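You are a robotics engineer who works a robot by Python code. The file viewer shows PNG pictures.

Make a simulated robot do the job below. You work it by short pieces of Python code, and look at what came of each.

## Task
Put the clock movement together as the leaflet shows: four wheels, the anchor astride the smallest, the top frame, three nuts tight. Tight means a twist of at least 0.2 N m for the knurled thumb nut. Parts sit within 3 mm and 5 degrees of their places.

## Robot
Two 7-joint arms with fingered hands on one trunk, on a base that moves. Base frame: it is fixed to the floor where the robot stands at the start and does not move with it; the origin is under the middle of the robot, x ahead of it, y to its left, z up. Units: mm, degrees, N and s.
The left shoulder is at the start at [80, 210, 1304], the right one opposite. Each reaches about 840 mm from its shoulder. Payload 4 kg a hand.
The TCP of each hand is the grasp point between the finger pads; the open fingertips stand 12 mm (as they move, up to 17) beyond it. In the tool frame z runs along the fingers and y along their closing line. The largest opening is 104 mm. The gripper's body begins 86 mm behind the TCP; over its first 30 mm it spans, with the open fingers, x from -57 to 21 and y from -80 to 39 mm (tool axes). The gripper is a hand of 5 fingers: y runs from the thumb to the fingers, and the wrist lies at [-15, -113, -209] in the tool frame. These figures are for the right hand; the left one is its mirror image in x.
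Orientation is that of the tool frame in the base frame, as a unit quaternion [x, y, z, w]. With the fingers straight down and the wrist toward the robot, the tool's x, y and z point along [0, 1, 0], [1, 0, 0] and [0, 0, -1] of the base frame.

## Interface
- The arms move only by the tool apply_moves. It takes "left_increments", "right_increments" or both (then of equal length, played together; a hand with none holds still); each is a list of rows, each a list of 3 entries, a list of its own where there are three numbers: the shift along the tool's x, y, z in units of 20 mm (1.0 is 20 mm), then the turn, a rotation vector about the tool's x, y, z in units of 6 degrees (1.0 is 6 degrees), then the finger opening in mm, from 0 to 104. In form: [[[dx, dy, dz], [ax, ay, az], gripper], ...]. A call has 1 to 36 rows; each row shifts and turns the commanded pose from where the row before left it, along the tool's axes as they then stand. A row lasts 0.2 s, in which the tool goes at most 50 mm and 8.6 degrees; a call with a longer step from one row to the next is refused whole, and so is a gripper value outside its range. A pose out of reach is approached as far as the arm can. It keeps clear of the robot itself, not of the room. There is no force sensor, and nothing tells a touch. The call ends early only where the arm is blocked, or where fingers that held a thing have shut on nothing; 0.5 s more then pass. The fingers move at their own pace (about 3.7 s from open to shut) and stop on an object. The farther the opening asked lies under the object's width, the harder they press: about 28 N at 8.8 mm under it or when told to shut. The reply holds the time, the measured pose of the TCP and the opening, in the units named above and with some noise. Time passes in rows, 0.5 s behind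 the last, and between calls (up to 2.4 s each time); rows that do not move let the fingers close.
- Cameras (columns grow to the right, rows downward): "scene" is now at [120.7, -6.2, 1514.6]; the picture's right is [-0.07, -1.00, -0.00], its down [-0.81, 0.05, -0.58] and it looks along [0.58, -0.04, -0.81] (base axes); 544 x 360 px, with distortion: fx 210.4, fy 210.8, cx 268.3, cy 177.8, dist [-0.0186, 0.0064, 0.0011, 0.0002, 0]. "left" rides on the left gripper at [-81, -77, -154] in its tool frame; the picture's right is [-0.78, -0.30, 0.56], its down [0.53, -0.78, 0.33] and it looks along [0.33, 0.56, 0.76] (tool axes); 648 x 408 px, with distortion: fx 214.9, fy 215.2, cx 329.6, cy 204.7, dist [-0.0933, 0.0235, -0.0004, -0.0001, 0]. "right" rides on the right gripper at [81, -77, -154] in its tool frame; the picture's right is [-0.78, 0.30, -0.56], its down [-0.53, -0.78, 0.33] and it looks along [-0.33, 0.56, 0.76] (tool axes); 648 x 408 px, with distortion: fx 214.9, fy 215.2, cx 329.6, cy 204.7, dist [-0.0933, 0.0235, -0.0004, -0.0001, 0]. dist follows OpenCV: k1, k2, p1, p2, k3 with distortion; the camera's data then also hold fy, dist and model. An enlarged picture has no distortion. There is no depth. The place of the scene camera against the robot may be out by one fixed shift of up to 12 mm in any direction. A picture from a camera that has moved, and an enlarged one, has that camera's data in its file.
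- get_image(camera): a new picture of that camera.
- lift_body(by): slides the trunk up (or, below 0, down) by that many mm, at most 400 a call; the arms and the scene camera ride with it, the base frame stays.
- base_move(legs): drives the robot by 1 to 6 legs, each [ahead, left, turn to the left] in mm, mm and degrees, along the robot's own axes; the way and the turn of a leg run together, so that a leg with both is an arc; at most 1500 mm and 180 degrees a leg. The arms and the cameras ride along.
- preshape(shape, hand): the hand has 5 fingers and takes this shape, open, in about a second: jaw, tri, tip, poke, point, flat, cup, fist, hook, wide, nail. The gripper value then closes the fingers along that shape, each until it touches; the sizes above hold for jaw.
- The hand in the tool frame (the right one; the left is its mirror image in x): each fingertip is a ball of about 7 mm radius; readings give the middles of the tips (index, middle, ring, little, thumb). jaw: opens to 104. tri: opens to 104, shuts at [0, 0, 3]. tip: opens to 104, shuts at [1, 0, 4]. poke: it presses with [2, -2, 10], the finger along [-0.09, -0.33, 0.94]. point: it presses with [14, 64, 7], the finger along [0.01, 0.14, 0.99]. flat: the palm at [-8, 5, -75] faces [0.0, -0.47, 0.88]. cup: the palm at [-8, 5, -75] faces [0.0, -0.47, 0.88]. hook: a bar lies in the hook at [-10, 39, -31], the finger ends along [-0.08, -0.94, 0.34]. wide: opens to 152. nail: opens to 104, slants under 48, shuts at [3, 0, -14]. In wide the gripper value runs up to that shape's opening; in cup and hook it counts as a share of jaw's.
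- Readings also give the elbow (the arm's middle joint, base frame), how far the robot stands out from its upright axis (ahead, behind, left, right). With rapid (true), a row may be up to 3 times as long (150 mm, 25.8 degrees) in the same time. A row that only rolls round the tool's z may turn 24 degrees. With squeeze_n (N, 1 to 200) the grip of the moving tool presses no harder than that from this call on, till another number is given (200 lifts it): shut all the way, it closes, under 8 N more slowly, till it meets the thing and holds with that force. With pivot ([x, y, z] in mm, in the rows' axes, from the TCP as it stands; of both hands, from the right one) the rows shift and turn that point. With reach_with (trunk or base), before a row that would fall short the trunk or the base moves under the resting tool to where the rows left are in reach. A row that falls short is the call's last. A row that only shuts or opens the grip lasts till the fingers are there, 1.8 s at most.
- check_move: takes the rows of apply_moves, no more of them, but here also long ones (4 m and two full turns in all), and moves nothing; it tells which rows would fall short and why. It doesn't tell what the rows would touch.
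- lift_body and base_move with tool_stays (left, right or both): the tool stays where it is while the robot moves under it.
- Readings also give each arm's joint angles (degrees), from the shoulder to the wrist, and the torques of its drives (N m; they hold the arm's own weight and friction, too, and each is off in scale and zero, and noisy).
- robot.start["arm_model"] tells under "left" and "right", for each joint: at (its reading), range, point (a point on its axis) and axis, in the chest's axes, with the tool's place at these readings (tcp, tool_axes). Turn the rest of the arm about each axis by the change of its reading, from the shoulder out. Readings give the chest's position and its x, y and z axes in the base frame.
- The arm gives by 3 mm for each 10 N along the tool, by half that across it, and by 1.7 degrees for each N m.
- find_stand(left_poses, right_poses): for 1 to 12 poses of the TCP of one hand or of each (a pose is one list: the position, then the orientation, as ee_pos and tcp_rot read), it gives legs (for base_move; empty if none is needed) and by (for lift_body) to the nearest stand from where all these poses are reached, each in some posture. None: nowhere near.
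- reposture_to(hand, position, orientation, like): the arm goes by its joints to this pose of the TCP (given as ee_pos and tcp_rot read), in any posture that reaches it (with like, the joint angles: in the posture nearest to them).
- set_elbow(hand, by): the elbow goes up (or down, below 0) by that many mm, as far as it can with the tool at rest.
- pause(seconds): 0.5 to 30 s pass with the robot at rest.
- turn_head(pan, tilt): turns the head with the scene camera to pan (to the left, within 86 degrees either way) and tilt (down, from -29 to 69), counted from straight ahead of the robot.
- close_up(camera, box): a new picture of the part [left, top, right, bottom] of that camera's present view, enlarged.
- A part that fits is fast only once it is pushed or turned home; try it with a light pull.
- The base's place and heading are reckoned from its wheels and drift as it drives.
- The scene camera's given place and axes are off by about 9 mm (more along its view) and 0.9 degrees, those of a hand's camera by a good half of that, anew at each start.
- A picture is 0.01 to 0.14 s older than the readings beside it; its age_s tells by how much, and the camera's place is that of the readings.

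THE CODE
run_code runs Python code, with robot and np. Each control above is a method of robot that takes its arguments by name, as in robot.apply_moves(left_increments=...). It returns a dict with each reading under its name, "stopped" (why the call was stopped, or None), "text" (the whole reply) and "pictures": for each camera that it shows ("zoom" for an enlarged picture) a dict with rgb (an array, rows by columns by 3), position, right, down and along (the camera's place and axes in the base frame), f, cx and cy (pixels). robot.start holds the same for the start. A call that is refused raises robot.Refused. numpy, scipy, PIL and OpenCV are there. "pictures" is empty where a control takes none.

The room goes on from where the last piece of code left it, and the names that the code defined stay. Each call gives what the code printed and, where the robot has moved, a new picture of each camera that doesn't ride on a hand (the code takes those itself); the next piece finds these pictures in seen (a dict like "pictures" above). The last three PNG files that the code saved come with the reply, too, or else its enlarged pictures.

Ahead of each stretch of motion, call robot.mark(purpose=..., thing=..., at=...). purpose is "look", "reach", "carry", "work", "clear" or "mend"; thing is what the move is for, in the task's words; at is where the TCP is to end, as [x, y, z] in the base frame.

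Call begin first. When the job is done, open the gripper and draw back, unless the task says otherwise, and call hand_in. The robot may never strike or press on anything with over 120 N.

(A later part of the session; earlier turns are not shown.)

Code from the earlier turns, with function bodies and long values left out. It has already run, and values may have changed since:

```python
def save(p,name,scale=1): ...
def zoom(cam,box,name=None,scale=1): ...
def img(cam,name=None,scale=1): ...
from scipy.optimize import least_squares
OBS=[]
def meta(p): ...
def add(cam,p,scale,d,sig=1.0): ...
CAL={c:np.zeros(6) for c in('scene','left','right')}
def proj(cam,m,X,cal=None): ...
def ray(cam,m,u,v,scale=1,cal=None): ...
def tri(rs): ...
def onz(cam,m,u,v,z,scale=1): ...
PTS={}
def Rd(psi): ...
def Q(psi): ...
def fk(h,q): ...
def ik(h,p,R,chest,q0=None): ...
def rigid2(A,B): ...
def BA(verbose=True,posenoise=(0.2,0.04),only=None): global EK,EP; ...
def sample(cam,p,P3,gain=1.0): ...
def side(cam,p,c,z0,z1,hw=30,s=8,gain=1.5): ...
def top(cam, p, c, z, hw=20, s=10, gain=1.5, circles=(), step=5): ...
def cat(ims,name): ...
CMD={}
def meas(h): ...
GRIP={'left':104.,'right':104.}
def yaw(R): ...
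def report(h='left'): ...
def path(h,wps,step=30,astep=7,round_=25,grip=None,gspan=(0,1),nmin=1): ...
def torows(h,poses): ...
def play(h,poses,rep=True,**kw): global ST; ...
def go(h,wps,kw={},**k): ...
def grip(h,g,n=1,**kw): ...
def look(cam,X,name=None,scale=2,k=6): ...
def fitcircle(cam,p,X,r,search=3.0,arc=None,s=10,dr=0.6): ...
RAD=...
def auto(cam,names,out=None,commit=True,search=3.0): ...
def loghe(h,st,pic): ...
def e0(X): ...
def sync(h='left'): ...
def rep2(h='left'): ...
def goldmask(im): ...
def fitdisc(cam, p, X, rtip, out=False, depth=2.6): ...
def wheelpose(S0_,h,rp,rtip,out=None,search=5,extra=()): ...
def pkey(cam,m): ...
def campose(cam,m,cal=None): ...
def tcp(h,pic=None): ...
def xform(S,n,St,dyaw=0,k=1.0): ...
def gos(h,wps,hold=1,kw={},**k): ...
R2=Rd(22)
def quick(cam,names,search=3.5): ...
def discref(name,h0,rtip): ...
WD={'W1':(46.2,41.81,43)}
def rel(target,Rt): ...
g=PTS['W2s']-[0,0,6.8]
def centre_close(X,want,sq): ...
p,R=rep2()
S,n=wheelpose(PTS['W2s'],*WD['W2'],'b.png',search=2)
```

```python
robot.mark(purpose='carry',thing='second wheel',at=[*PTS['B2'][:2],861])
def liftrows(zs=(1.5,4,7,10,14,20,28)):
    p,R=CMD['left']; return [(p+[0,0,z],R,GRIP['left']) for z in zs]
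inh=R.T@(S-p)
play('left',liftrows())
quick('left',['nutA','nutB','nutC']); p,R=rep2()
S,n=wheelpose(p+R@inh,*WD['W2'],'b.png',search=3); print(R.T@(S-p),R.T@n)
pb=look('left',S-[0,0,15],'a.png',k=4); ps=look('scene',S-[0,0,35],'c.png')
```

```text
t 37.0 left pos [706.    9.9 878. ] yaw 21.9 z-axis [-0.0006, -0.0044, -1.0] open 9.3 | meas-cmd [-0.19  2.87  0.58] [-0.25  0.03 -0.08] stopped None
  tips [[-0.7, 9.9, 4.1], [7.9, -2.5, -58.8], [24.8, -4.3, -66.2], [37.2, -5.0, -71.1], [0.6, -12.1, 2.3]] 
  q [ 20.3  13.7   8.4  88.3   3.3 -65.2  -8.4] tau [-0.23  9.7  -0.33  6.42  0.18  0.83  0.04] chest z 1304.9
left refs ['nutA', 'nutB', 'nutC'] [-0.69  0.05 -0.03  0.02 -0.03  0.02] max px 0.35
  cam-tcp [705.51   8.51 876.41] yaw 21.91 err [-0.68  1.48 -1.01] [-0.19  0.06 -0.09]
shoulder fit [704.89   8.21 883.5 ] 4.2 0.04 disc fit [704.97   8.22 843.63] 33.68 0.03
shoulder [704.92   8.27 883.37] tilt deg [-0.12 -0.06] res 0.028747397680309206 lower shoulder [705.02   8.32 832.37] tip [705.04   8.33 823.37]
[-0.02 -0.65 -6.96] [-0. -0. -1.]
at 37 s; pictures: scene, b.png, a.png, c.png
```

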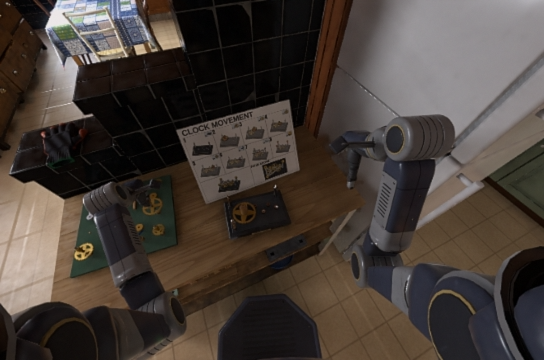

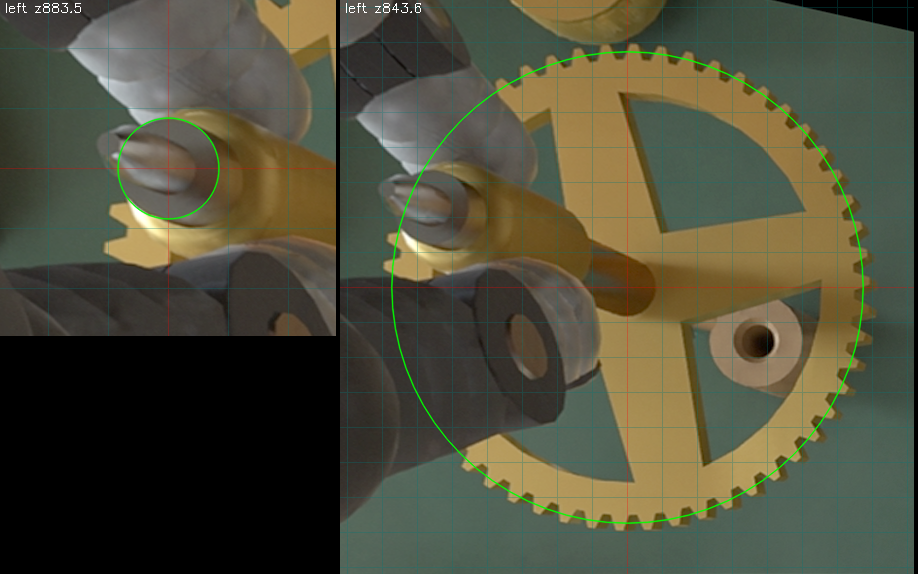

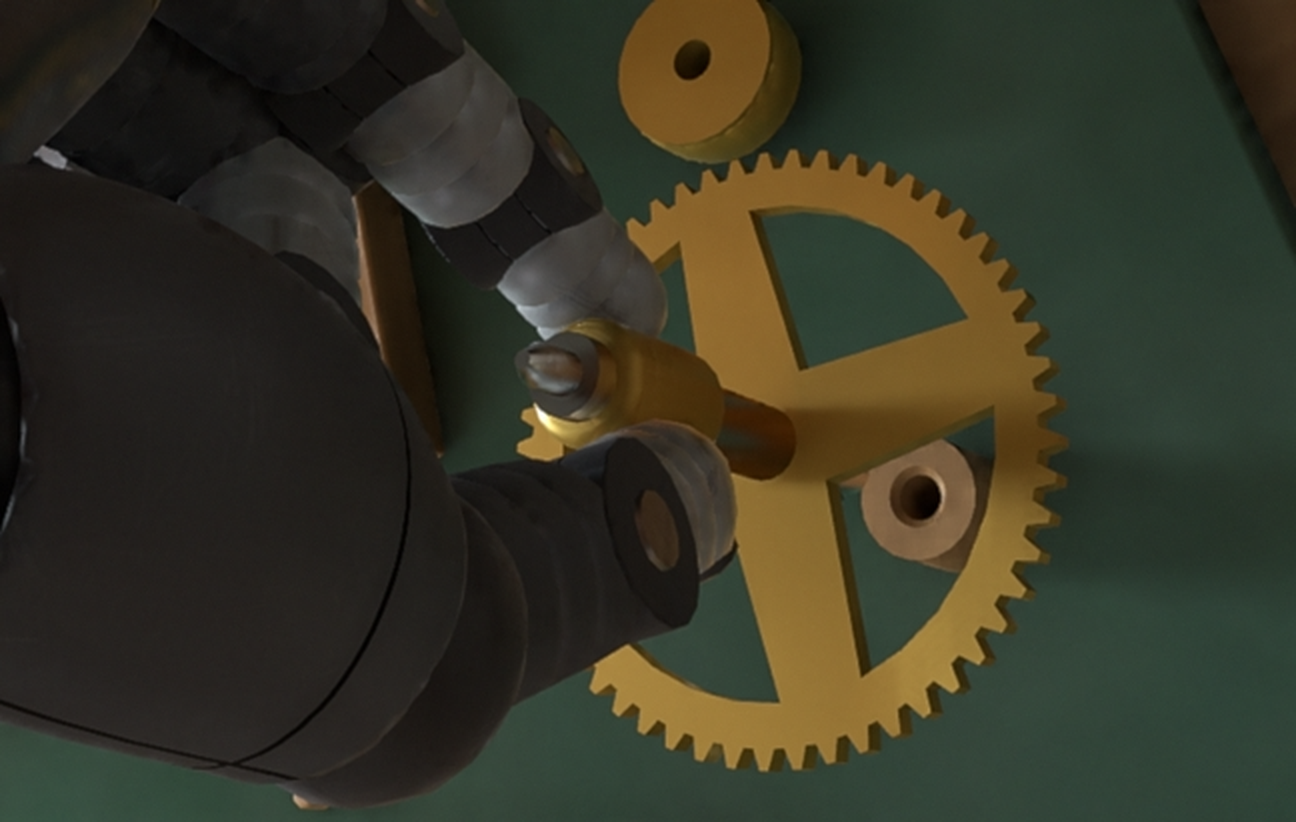

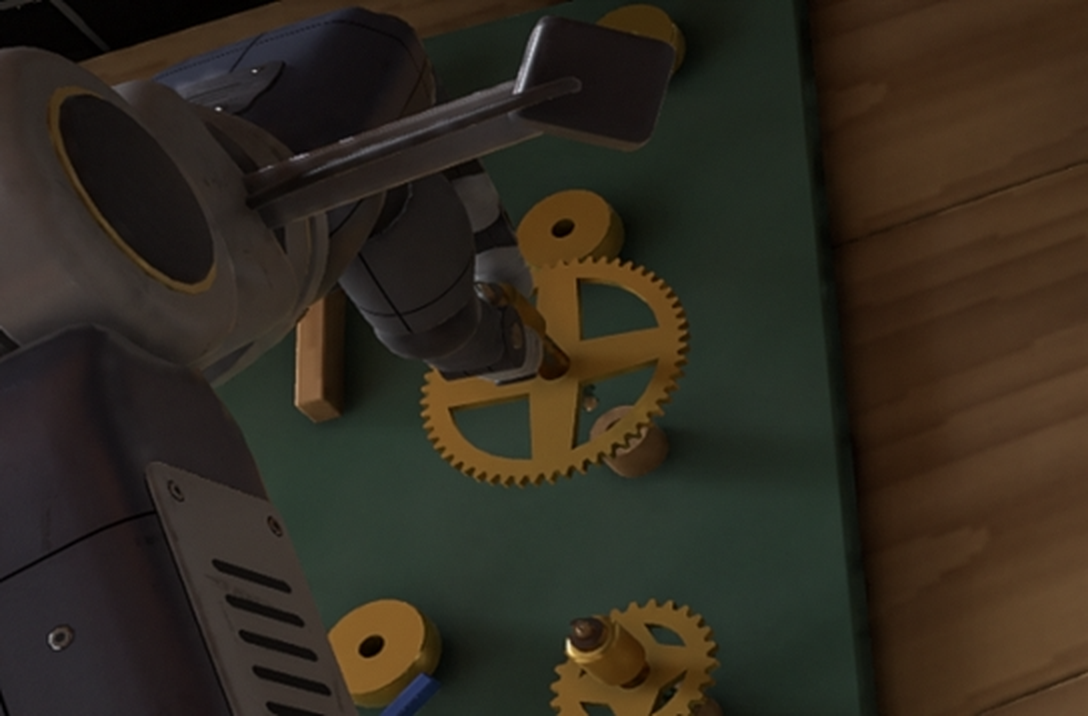

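```python
quick('scene',['nutA','nutB','B3','B5']); cat([side('scene',ps,S,805,890,20)],'c.png')
inh=R.T@(S-p)
def away(a,b): d=PTS[a]-PTS[b]; d[2]=0; return d/np.linalg.norm(d)
R2=Rd(15); St=PTS['B2']+4*away('B2','B1')+[0,0,51.5+18]; e=St-R2@inh+[1,-.5,-1]; p=CMD['left'][0]
gos('left',[([p[0]-5,p[1]-25,958],Rd(22)),([e[0],e[1],962],R2),(e+[0,0,25],R2),(e,R2)],step=32,round_=35,hold=2)
quick('left',['B3','B4','B5']); p,R=rep2()
S,n=wheelpose(p+R@inh,*WD['W2'],'b.png',search=3); print(R.T@(S-p),R.T@n,PTS['B2'])
pb=look('left',S-[0,0,30],'a.png',k=3.5)
```

```text
scene refs ['nutA', 'nutB', 'B3', 'B5'] [ 0.09 -0.   -0.08  0.01  0.01  0.01] max px 0.16
t 41.3 left pos [ 705.9 -363.3  880.9] yaw 15.1 z-axis [-0.0012, -0.0016, -1.0] open 9.7 | meas-cmd [1.32 0.82 3.22] [-0.09  0.07  0.11] stopped None
  tips [[-0.7, 9.9, 4.1], [7.9, -2.5, -58.8], [24.8, -4.3, -66.2], [37.2, -5.0, -71.1], [-1.1, -12.0, 3.4]] 
  q [-21.2  17.2 -17.   85.3 -24.1 -78.6  52.7] tau [-0.31  9.41  0.08  6.52 -0.7   0.57  0.03] chest z 1303.8
left refs ['B3', 'B4', 'B5'] [ 0.22  1.31  0.22 -0.08 -0.   -0.05] max px 0.44
  cam-tcp [ 703.59 -362.84  880.11] yaw 14.98 err [-0.99  1.28  2.44] [-0.06  0.07 -0.02]
shoulder fit [ 703.25 -363.1   887.07] 4.31 0.09 disc fit [ 702.96 -363.34  847.2 ] 33.78 0.09
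shoulder [ 702.94 -363.67  887.81] tilt deg [ 0.23 -0.05] res 0.06274631882851622 lower shoulder [ 702.73 -363.63  836.81] tip [ 702.69 -363.63  827.82]
[-0.64 -0.86 -7.7 ] [-0.  0. -1.] [ 700.55 -360.61  816.14]
at 41 s; pictures: scene, c.png, b.png, a.png
```

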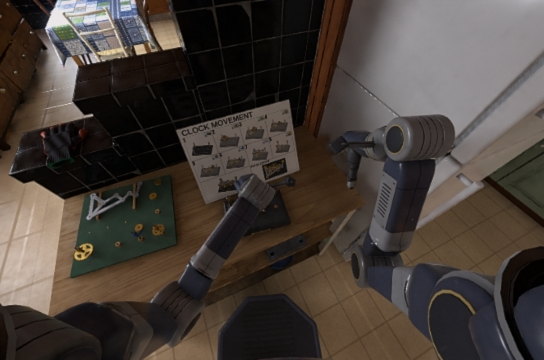

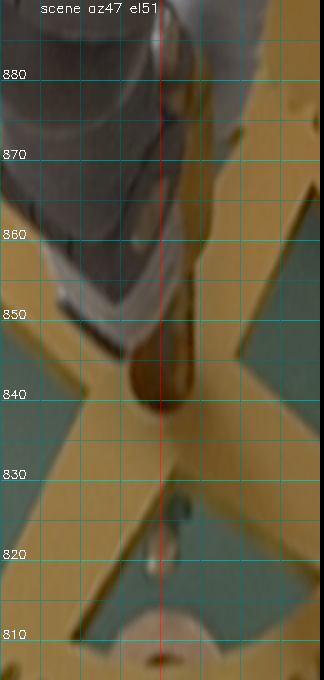

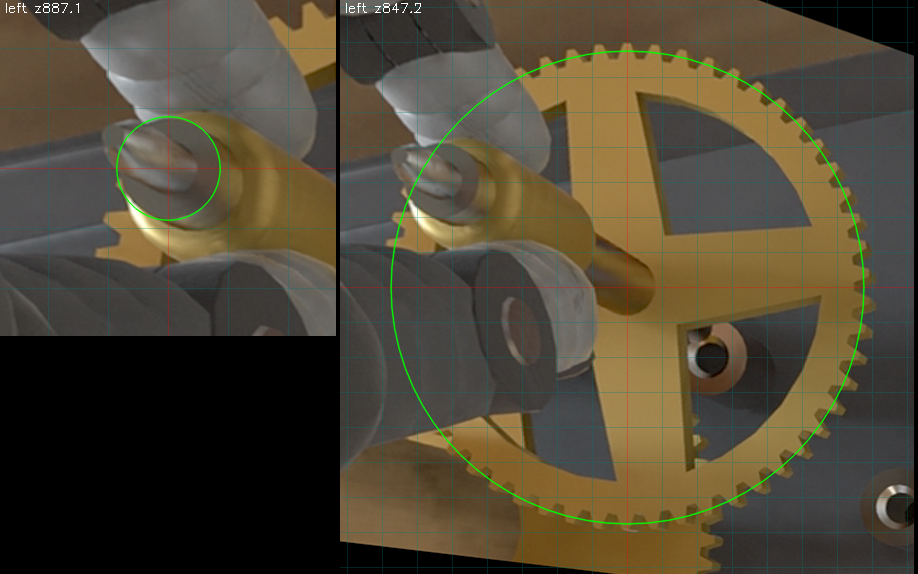

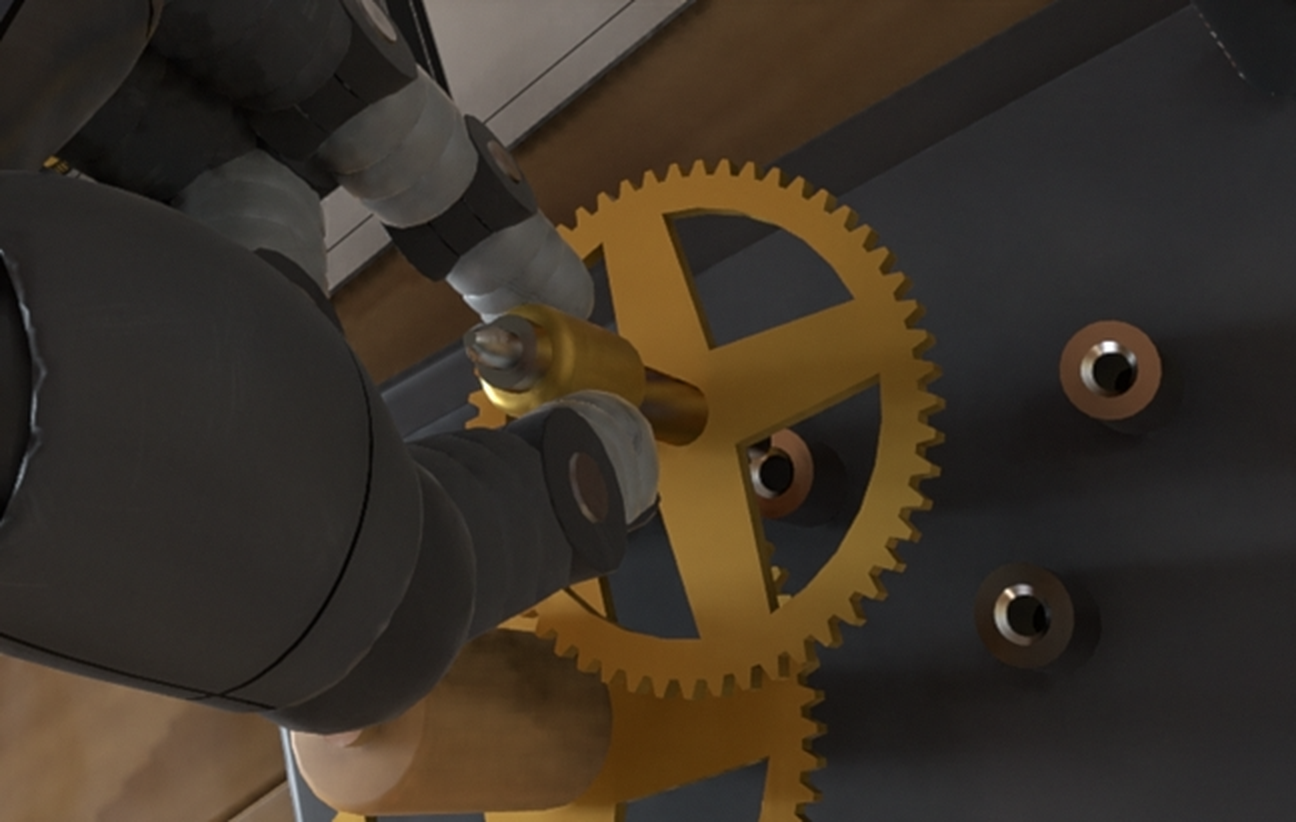

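```python
def insert(S,n,B,dyaw=0,over=1.0,first=16):
    w1=xform(S,n,PTS[B]+[0,0,51.7+first],dyaw,k=.7); w2=xform(S,n,PTS[B]+[0,0,51.7-over],dyaw,k=.7)
    gos('left',[w1,w2],step=3.2,round_=2)
insert(np.array([703.1,-363.4,887.4]),n,'B2')
quick('left',['B3','B4','B5']); p,R=rep2()
S,n=wheelpose(p+R@inh,*WD['W2'],'b.png',search=3); print(R.T@(S-p),R.T@n,PTS['B2'])
pb=look('left',S-[0,0,30],'a.png',k=3.5)
```

```text
t 43.8 left pos [ 703.1 -361.8  861.8] yaw 15.0 z-axis [0.0004, -0.0028, -1.0] open 9.8 | meas-cmd [ 1.05 -0.47  4.69] [-0.13  0.14 -0.05] stopped None
  tips [[-0.7, 9.9, 4.1], [7.9, -2.5, -58.8], [24.8, -4.3, -66.2], [37.2, -5.0, -71.1], [0.0, -12.3, 3.1]] 
  q [-21.   15.6 -17.   83.1 -24.9 -75.2  54.1] tau [-0.13  7.79  0.09  4.91 -0.38  0.38  0.01] chest z 1303.3
left refs ['B3', 'B4', 'B5'] [-1.2   0.63  0.3   0.   -0.03  0.08] max px 0.37
  cam-tcp [ 701.44 -360.68  860.57] yaw 15.00 err [-0.61  0.65  3.46] [-0.09  0.11 -0.  ]
shoulder fit [ 701.35 -360.78  867.53] 4.22 0.06 disc fit [ 700.68 -360.73  827.66] 33.94 0.07
shoulder [ 700.57 -362.12  869.53] tilt deg [ 0.64 -0.8 ] res 0.04793367445842023 lower shoulder [ 700.   -361.41  818.54] tip [ 699.9  -361.29  809.54]
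[-1.19 -1.21 -8.96] [-0.02  0.01 -1.  ] [ 700.55 -360.61  816.14]
at 44 s; pictures: scene, b.png, a.png
```

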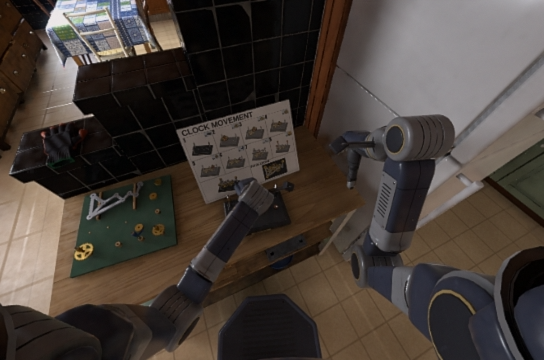

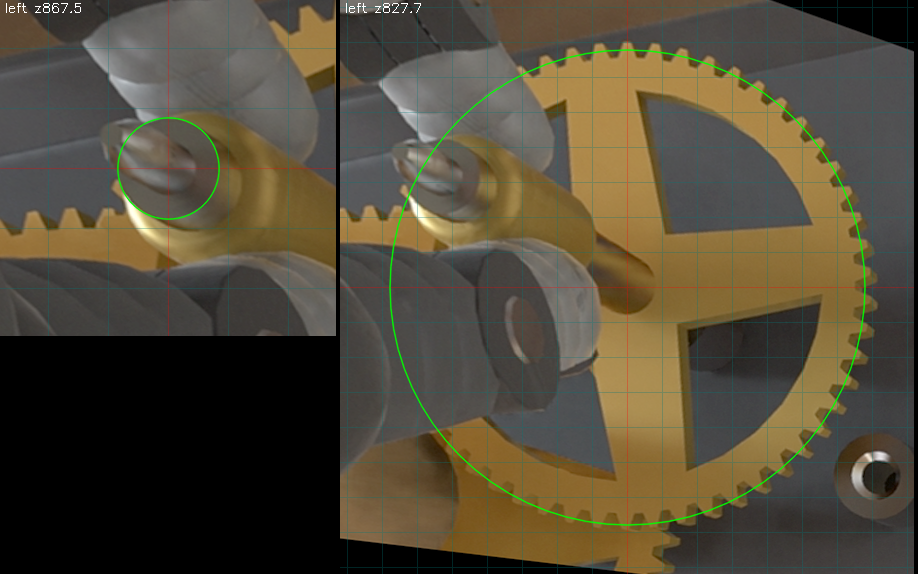

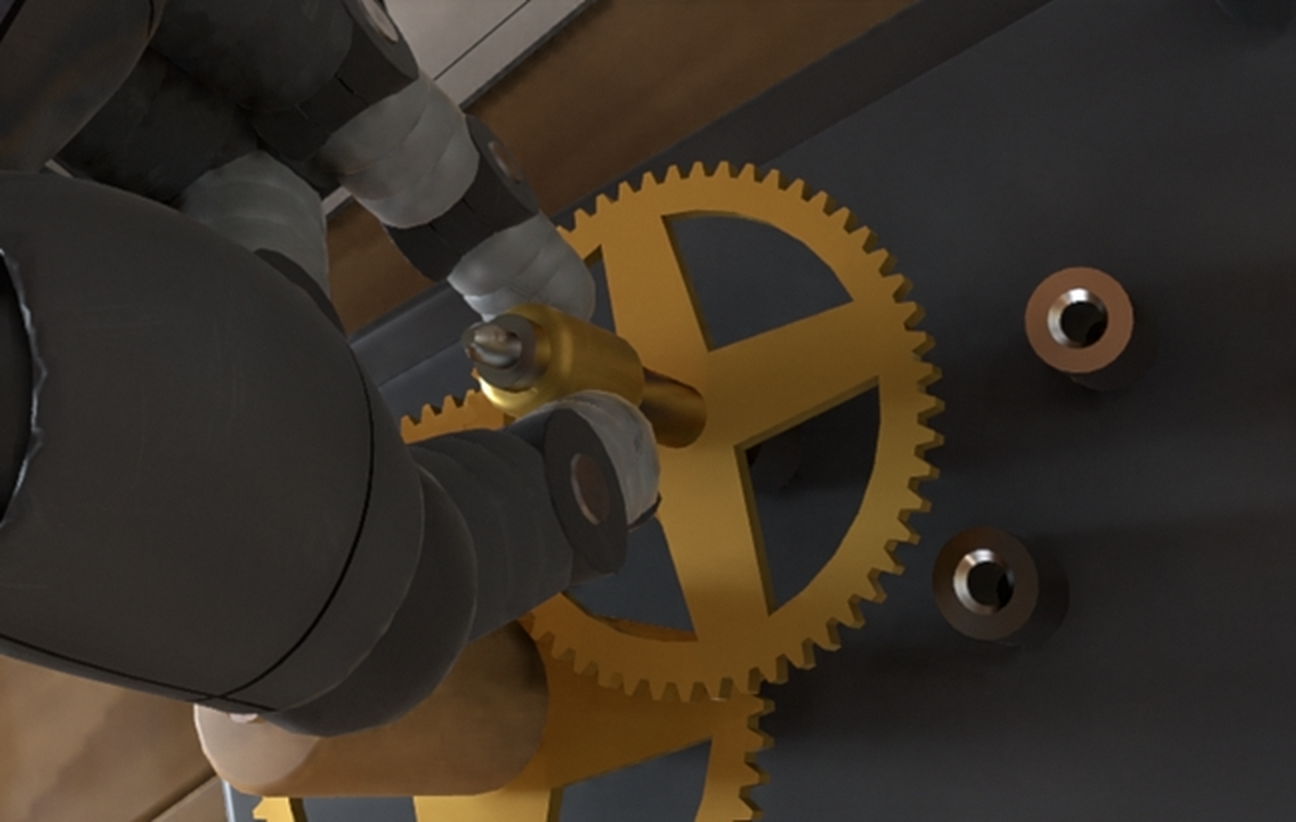

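```python
def release_and_go(thing,nextthing,g,psi,op=25,hz=32,op2=None,mid=None):
    p,R=CMD['left']
    robot.mark(purpose='clear',thing=thing,at=(p+[0,0,50]).tolist())
    grip('left',op,rep=False)
    robot.mark(purpose='reach',thing=nextthing,at=list(map(float,g)))
    R2=Rd(psi); g=np.array(g,float); d=(g-p)*[1,1,0]; d/=np.linalg.norm(d)
    wps=[(p+[0,0,35],R),(p*[1,1,0]+25*d+[0,0,max(935,p[2]+60)],R),(g*[1,1,0]-10*d+[0,0,mid or 925],R2),(g+[0,0,hz],R2)]
    gos('left',wps,step=36,round_=35,hold=2,grip=op2,gspan=(.3,1))
PTS['W3s']=np.array([561.0,205.6,PTS['W2s'][2]])
release_and_go('second wheel','third wheel',PTS['W3s']-[0,0,7.2],42)
auto('left',['nutA','peg1','peg2','peg3','Fp1','Ans','W3s'],'b.png',search=3.5)
BA(only=['W3s'],posenoise=(0.9,0.12)); rep2()
WD['W3']=discref('W3s',34,28)
quick('scene',['B3','B4','B5']); quick('right',['B3','B4','B5'])
def tops(names,z=867.8,cams=('scene','right')):
    return [top(c,look(c,[*PTS[b][:2],z]),PTS[b],z,14,10,circles=[4.15]) for b in names for c in cams]
cat(tops(['B1','B2']),'c.png'); look('scene',PTS['B2']+[0,0,20],'a.png');
```

```text
t 50.3 left pos [562.4 204.3 881.6] yaw 42.1 z-axis [-0.0014, -0.0081, -1.0] open 25.7 | meas-cmd [ 1.4  -1.3   0.66] [-0.47  0.08  0.1 ] stopped None
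  tips [[-0.1, 20.1, 3.4], [8.7, -3.7, -47.3], [25.5, -6.8, -55.7], [37.0, -8.1, -61.9], [-0.1, -20.2, 3.4]] 
  q [ 40.1  19.7  27.3  83.6   7.9 -68.2 -28.1] tau [-0.19  9.22 -1.23  6.23  0.33  0.78  0.13] chest z 1304.8
left nutA [-0.15  0.03] r 3.30 e 0.02 ok
left peg1 [ 0.26 -0.17] r 2.27 e 0.07 ok
left peg2 [ 0.01 -0.27] r 2.29 e 0.06 ok
left peg3 [-0.17 -0.14] r 2.36 e 0.08 ok
left Fp1 [-0.28 -0.65] r 3.16 e 0.02 ok
left Ans [-0.23  0.17] r 4.20 e 0.02 ok
left W3s [-0.03 -0.2 ] r 4.18 e 0.05 ok
scene [ -4.85   1.13 -11.49  -0.52   0.27   0.26] +- [1.41 1.45 1.71 0.1  0.09 0.1 ]
left [0.44 2.05 0.66 0.07 0.04 0.4 ] +- [0.63 0.7  1.71 0.09 0.09 0.09]
right [ 0.14 -0.62  1.7   0.25 -0.12 -0.04] +- [1.57 1.23 1.46 0.12 0.11 0.11]
W3s [560.81 205.71 856.11] +- [0.56 1.22 1.5 ] res mm [0.]
rms 0.44970127301561014 epoch [ 1.22  3.94 -0.13]
  cam-tcp [561.08 204.44 880.35] yaw 42.07 err [ 0.08 -1.16 -0.59] [-0.36  0.04  0.07]
W3s shoulder [560.82 205.71 856.11] 4.19 0.03 h 33.91217974439758 rp 26.653125484836195 lateral [-0.03  0.  ] e 0.04268948661916028
scene refs ['B3', 'B4', 'B5'] [ 0.02  0.01 -0.01 -0.    0.01  0.  ] max px 0.13
right refs ['B3', 'B4', 'B5'] [-0.11 -0.16  0.03  0.01 -0.    0.02] max px 0.24
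at 50 s; pictures: scene, b.png, c.png, a.png
```

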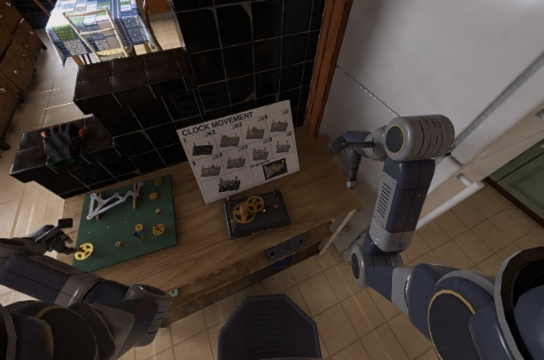

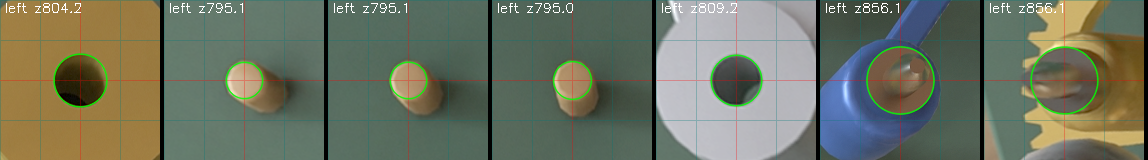

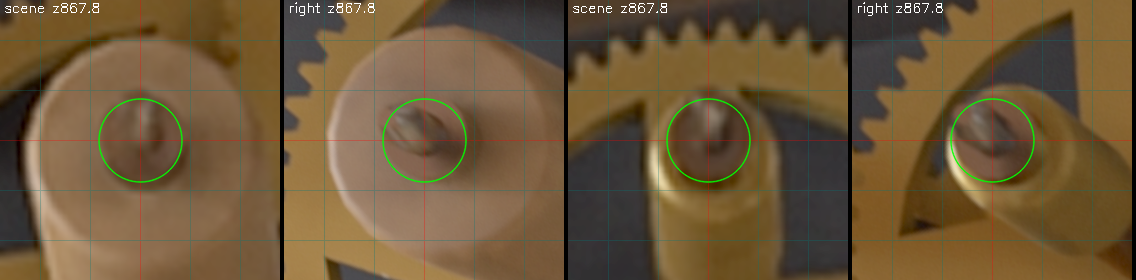

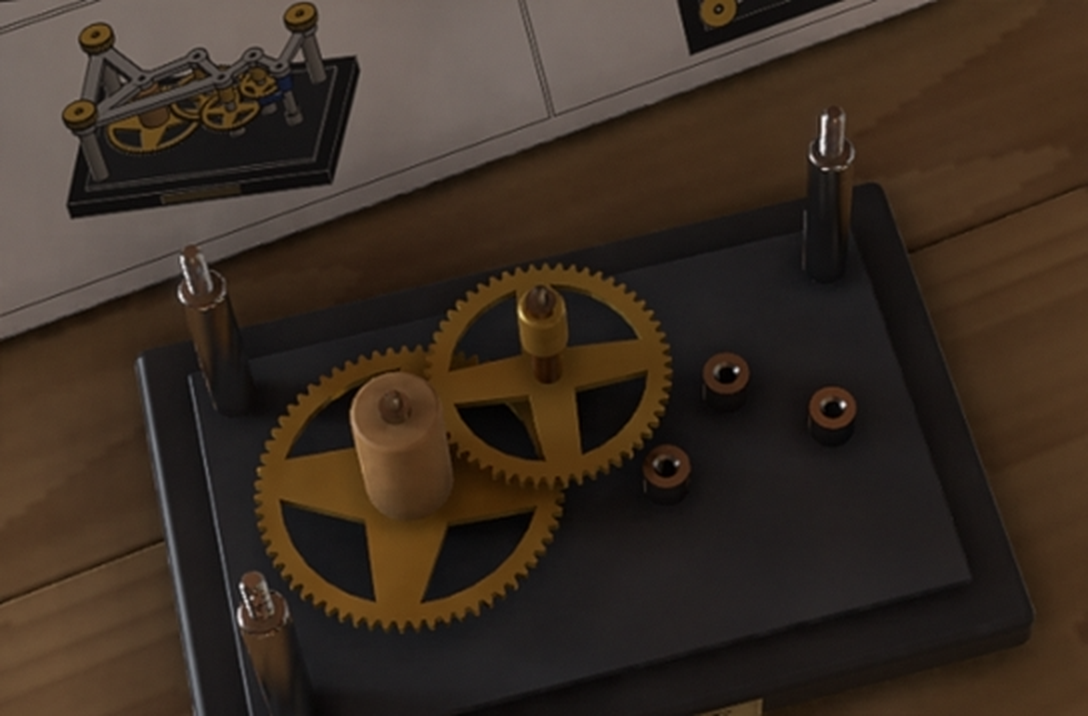

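```python
def pick(name,psi,refs,zt=-7.2,sq=10):
    g=PTS[name]+[0,0,zt]-Rd(psi)@[-0.2,-0.5,0]
    gos('left',[rel(g+[0,0,18],Rd(psi)),rel(g,Rd(psi))],step=10,round_=5,hold=1,kw=dict(rep=False))
    quick('left',refs); p,R=rep2(); a=R.T@(PTS[name]-p); print('axis in tool',a)
    assert np.linalg.norm(a-[0,0,zt])<3.5
    centre_close(PTS[name],[-0.2,-0.5,zt],sq)
pick('W3s',42,['nutA','peg2','peg3','Ans','W3s'])
quick('left',['nutA','peg2','peg3','Ans']); p,R=rep2()
S,n=wheelpose(PTS['W3s'],*WD['W3'],'b.png',search=2); inh=R.T@(S-p); print(inh,R.T@n)
```

```text
left refs ['nutA', 'peg2', 'peg3', 'W3s'] [ 0.26  0.26 -0.64 -0.01 -0.01  0.01] max px 0.6
  cam-tcp [559.92 207.8  848.44] yaw 42.06 err [-1.05  0.44 -1.06] [-0.32  0.02  0.06]
axis in tool [-2.18 -0.77 -7.66]
t 53.5 left pos [561.8 204.5 848.9] yaw 42.1 z-axis [-0.0014, -0.0081, -1.0] open 9.5 | meas-cmd [-0.29 -1.21 -1.07] [-0.47  0.08  0.1 ] stopped None
  tips [[-0.3, 10.4, 3.8], [7.6, -2.8, -52.1], [24.2, -6.5, -60.3], [36.4, -7.4, -66.1], [0.0, -12.1, 2.3]] 
  q [ 40.2  18.3  27.6  78.8   9.1 -62.4 -29.6] tau [-0.16  9.49 -0.78  6.31  0.38  0.78  0.04] chest z 1304.8
left refs ['nutA', 'peg2', 'peg3', 'Ans'] [ 0.75  0.81  0.84 -0.05 -0.01  0.06] max px 0.31
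  cam-tcp [560.49 205.32 847.69] yaw 42.10 err [-1.6  -0.39 -2.28] [-0.3   0.04  0.1 ]
shoulder fit [560.17 205.16 856.11] 4.23 0.05 disc fit [560.28 205.09 822.2 ] 26.68 0.03
shoulder [560.13 204.99 856.28] tilt deg [-0.25  0.03] res 0.028415074475006463 lower shoulder [560.35 204.96 805.28] tip [560.39 204.96 796.28]
[-0.03 -0.52 -8.59] [-0.   -0.01 -1.  ]
at 53 s; pictures: scene, b.png
```

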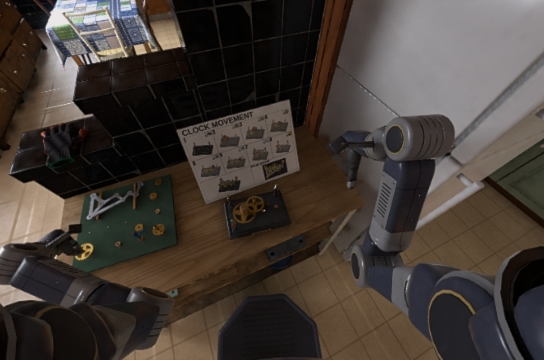

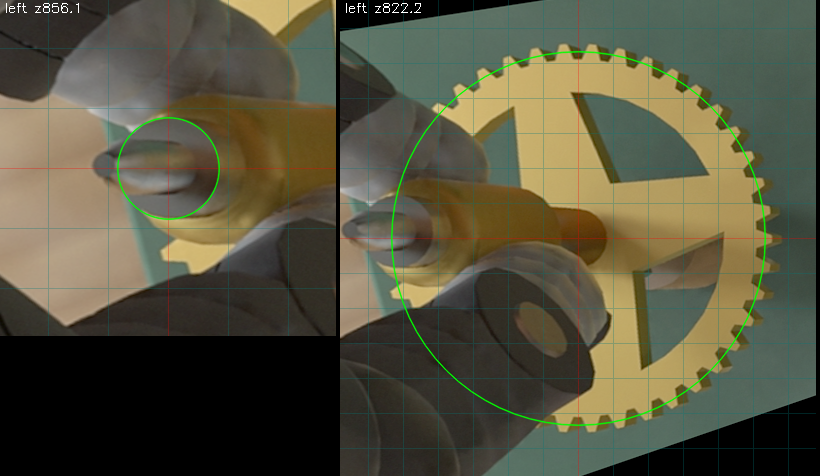

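```python
BIAS=np.array([-1.0,1.2,2.2])
def carry(St,psi,zc=960):
    rows=liftrows((1.5,4,7,10,14,20)); c0=CMD['left']; CMD['left']=rows[-1][:2]
    p,R=CMD['left']; R2=Rd(psi); e=St-R2@inh-BIAS; d=(e-p)*[1,1,0]; d/=np.linalg.norm(d)
    ps=path('left',[(p*[1,1,0]+15*d+[0,0,zc-5],R),([e[0],e[1],zc],R2),(e+[0,0,25],R2),(e,R2)],step=34,round_=35); CMD['left']=c0
    print(len(rows+ps)+2,'rows'); return play('left',rows+ps+[ps[-1]]*min(2,max(0,36-len(rows+ps))))
robot.mark(purpose='carry',thing='third wheel',at=[*PTS['B3'][:2],860])
carry(PTS['B3']+2.5*away('B3','B2')+[0,0,51.7+20],5)
quick('left',['B4','B5']); p,R=rep2()
S,n=wheelpose(p+R@inh,*WD['W3'],'b.png',search=3); print(R.T@(S-p),R.T@n,PTS['B3'])
pb=look('left',S-[0,0,30],'a.png',k=3.5)
```

```text
34 rows
t 60.5 left pos [ 677.2 -395.9  879.1] yaw 5.1 z-axis [-0.0027, -0.003, -1.0] open 9.0 | meas-cmd [ 1.79 -0.24  2.01] [-0.17  0.15  0.11] stopped None
  tips [[-0.3, 10.4, 3.8], [8.0, -2.2, -59.3], [25.0, -3.6, -65.5], [37.3, -5.2, -71.1], [0.2, -11.8, 2.6]] 
  q [-21.6  14.2 -21.4  88.7 -21.9 -76.5  48.2] tau [-0.34  9.31 -0.13  5.95 -0.65  0.68  0.09] chest z 1304.5
left refs ['B4', 'B5'] [-0.53  1.09  0.5  -0.04 -0.02  0.01] max px 0.34
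  cam-tcp [ 674.1  -395.42  879.05] yaw 5.07 err [-1.31  0.25  1.95] [-0.16  0.13  0.07]
shoulder fit [ 673.63 -395.72  887.64] 4.2 0.07 disc fit [ 672.9  -396.26  853.73] 26.72 0.17
shoulder [ 672.9  -396.71  889.18] tilt deg [0.93 0.31] res 0.10033265265726499 lower shoulder [ 672.08 -396.99  838.18] tip [ 671.93 -397.03  829.18]
[ -1.21  -1.34 -10.12] [ 0.    0.01 -1.  ] [ 675.44 -392.57  816.19]
at 61 s; pictures: scene, b.png, a.png
```

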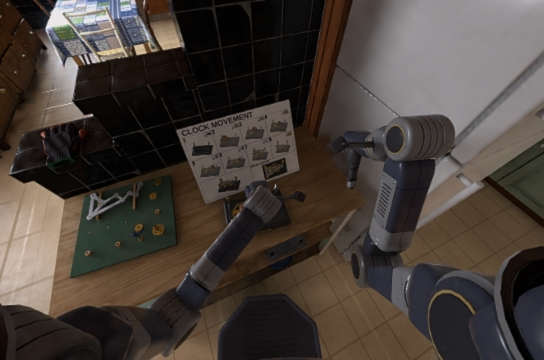

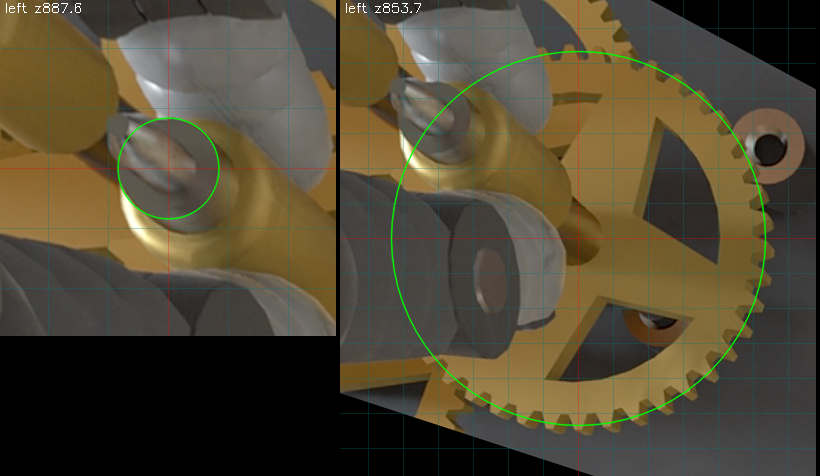

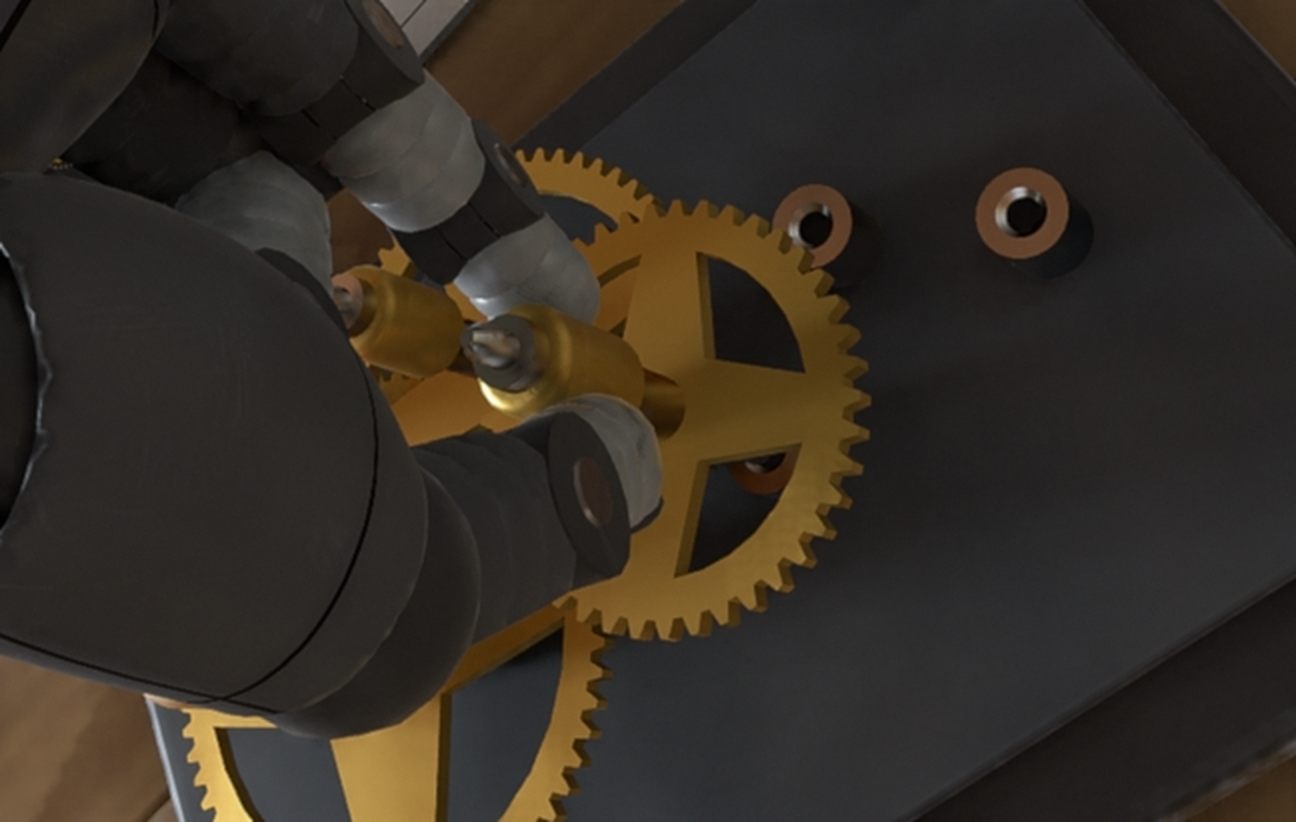

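```python
insert(np.array([673.63,-395.72,887.64]),np.array([.015,.004,1]),'B3',first=17)
quick('left',['B4','B5']); p,R=rep2()
S,n=wheelpose(np.array([*PTS['B3'][:2],867.8]),*WD['W3'],'b.png',search=3); print(p+R@inh,PTS['B3'])
pb=look('left',S-[0,0,30],'a.png',k=3.5)
```

```text
t 62.8 left pos [ 679.5 -392.6  861.3] yaw 5.1 z-axis [0.0044, -0.004, -1.0] open 9.0 | meas-cmd [ 2.19 -0.11  4.95] [-0.39  0.35  0.1 ] stopped None
  tips [[-0.3, 10.4, 3.8], [8.0, -2.2, -59.3], [25.0, -3.6, -65.5], [37.3, -5.2, -71.1], [0.2, -11.8, 2.6]] 
  q [-21.1  13.3 -21.3  85.9 -22.7 -72.5  49.3] tau [-0.4   8.02 -0.18  5.52 -0.59  0.59  0.07] chest z 1304.5
left refs ['B4', 'B5'] [-0.5   0.39  0.47 -0.01 -0.02  0.02] max px 0.3
  cam-tcp [ 677.88 -393.05  859.96] yaw 5.10 err [ 0.57 -0.55  3.61] [-0.36  0.3   0.1 ]
shoulder fit [ 678.31 -392.92  867.8 ] 4.21 0.09 disc fit [ 676.09 -393.37  833.89] 26.7 0.2
shoulder [ 676.95 -394.58  870.5 ] tilt deg [ 2.88 -0.41] res 0.1275226032976704 lower shoulder [ 674.39 -394.22  819.57] tip [ 673.94 -394.16  810.58]
[ 677.31 -393.09  868.54] [ 675.44 -392.57  816.19]
at 63 s; pictures: scene, b.png, a.png
```

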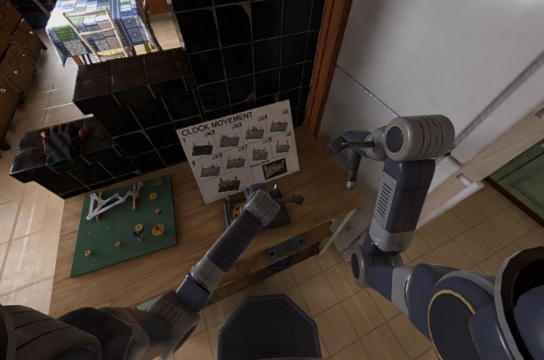

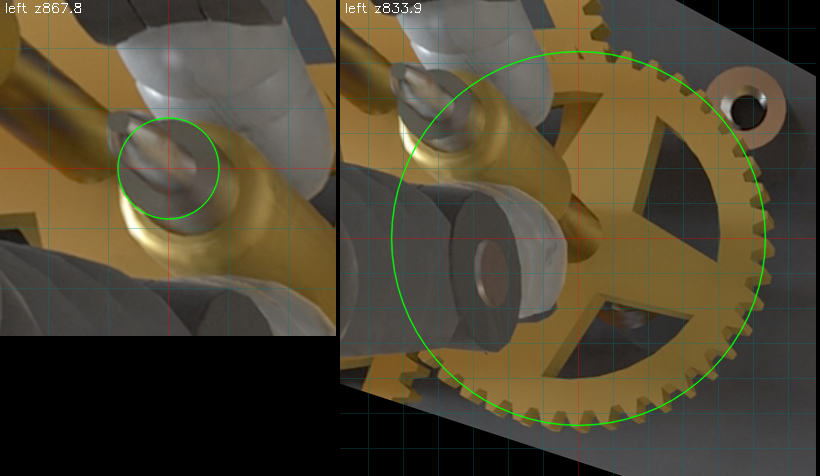

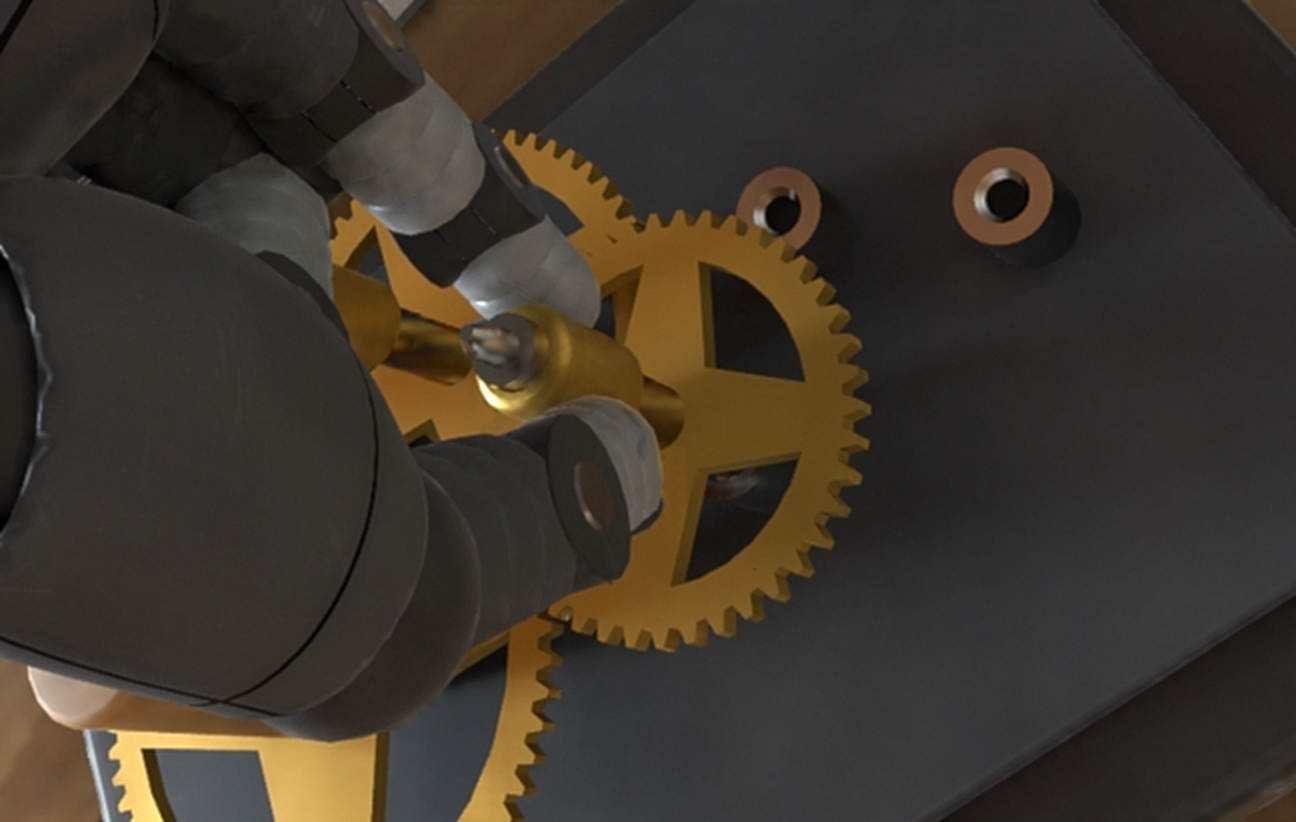

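```python
p,R=CMD['left']
robot.mark(purpose='clear',thing='third wheel',at=(p+[0,0,50]).tolist())
play('left',[(p+[-1.8,0,0],R,0),(p+[-1.8,0,0],R,25)])
quick('left',['B4','B5']); p,R=rep2()
S,n=wheelpose(np.array([*PTS['B3'][:2],867.8]),*WD['W3'],'b.png',search=3); print(PTS['B3'])
```

```text
t 65.0 left pos [ 678.1 -392.1  859.1] yaw 5.1 z-axis [0.0044, -0.004, -1.0] open 26.2 | meas-cmd [2.59 0.39 2.75] [-0.39  0.35  0.1 ] stopped None
  tips [[-0.3, 19.9, 3.8], [8.9, -3.8, -48.3], [25.6, -6.9, -55.2], [36.1, -10.1, -61.9], [-0.1, -20.1, 2.7]] 
  q [-21.1  12.7 -21.3  86.3 -22.9 -72.4  49.3] tau [ 0.08  7.87  0.14  5.84 -0.59  0.67  0.04] chest z 1304.5
left refs ['B4', 'B5'] [-0.48  1.75  0.01 -0.05 -0.02  0.02] max px 0.09
  cam-tcp [ 675.7  -392.1   858.67] yaw 5.12 err [0.19 0.39 2.32] [-0.4   0.3   0.11]
shoulder fit [ 675.84 -392.39  867.8 ] 4.2 0.03 disc fit [ 675.61 -393.13  833.89] 26.76 0.17
shoulder [ 675.21 -393.17  869.01] tilt deg [0.19 0.87] res 0.08516055219699759 lower shoulder [ 675.04 -393.95  818.02] tip [ 675.01 -394.08  809.02]
[ 675.44 -392.57  816.19]
at 65 s; pictures: scene, b.png
```

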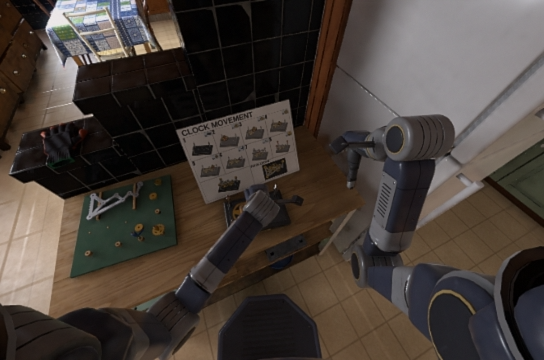

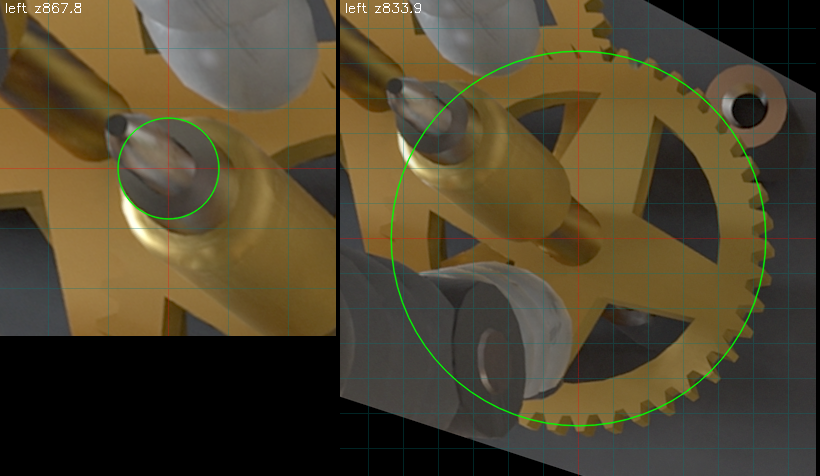

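```python
cat([top('left',look('left',PTS[k]),PTS[k],PTS[k][2],12,10) for k in('P1','S1','P3','S3')],'a.png')
for i in range(1,6): PTS['C%d'%i]=np.array([*PTS['B%d'%i][:2],868.0]); RAD['C%d'%i]=4.2
def leave(nextthing,g,psi,hz=32,op2=None,mid=925):
    p,R=CMD['left']
    robot.mark(purpose='reach',thing=nextthing,at=list(map(float,g)))
    R2=Rd(psi); g=np.array(g,float); d=(g-p)*[1,1,0]; d/=np.linalg.norm(d)
    wps=[(p+[0,0,35],R),(p*[1,1,0]+25*d+[0,0,max(935,p[2]+60)],R),(g*[1,1,0]-10*d+[0,0,mid],R2),(g+[0,0,hz],R2)]
    gos('left',wps,step=36,round_=35,hold=2,grip=op2,gspan=(.3,1))
leave('smallest wheel',PTS['W4s']-[0,0,7.2],22)
auto('left',['nutA','nutB','nutC','peg3','W4s'],'b.png',search=3.5)
BA(only=['W4s'],posenoise=(0.9,0.12)); rep2()
WD['W4']=discref('W4s',29,21)
quick('scene',['B4','B5']); quick('right',['B4','B5'])
cat(tops(['B1','B2','B3']),'c.png')
```

```text
t 69.0 left pos [619.9 -26.1 884.2] yaw 22.0 z-axis [0.0005, -0.0028, -1.0] open 26.2 | meas-cmd [-0.54  0.03  3.23] [-0.16 -0.03  0.02] stopped None
  tips [[-0.3, 19.9, 3.8], [9.0, -3.6, -47.4], [25.6, -6.9, -55.2], [36.1, -10.1, -61.9], [-0.1, -20.1, 2.7]] 
  q [ 15.3  -4.   13.5 107.    6.  -66.6  -7.8] tau [-0.27  5.53  0.19  6.08  0.02  0.77  0.09] chest z 1303.9
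left nutA [-0.51  1.34] r 3.30 e 0.01 ok
left nutB [0.32 1.07] r 3.29 e 0.02 ok
left nutC [0.82 0.9 ] r 3.34 e 0.04 ok
left peg3 [ 2.   -3.55] r 2.54 e 0.23 REJECT
left W4s [0.04 0.64] r 4.28 e 0.07 ok
scene [ -4.88   1.13 -11.58  -0.52   0.27   0.26] +- [1.41 1.44 1.71 0.1  0.09 0.1 ]
left [0.48 2.16 0.7  0.09 0.06 0.38] +- [0.61 0.69 1.7  0.09 0.08 0.09]
right [ 0.15 -0.61  1.63  0.26 -0.11 -0.04] +- [1.56 1.23 1.46 0.12 0.11 0.11]
W4s [620.54 -26.26 856.23] +- [0.63 1.09 1.5 ] res mm [0.1 0.3 0.2 0.1]
rms 0.46411968861989294 epoch [ 1.19  4.06 -0.13]
  cam-tcp [617.94 -26.25 883.01] yaw 21.92 err [-2.49 -0.13  2.04] [-0.23 -0.01 -0.08]
W4s shoulder [620.63 -26.29 856.23] 4.23 0.06 h 28.26026550713209 rp 19.74333143077764 lateral [-0.01  0.  ] e 0.047973501550789166
scene refs ['B5'] [ 0.04 -0.01 -0.    0.    0.01 -0.  ] max px 0.01
right refs ['B4', 'B5'] [-0.05 -0.15 -0.01  0.01 -0.    0.02] max px 0.19
at 69 s; pictures: scene, a.png, b.png, c.png
```

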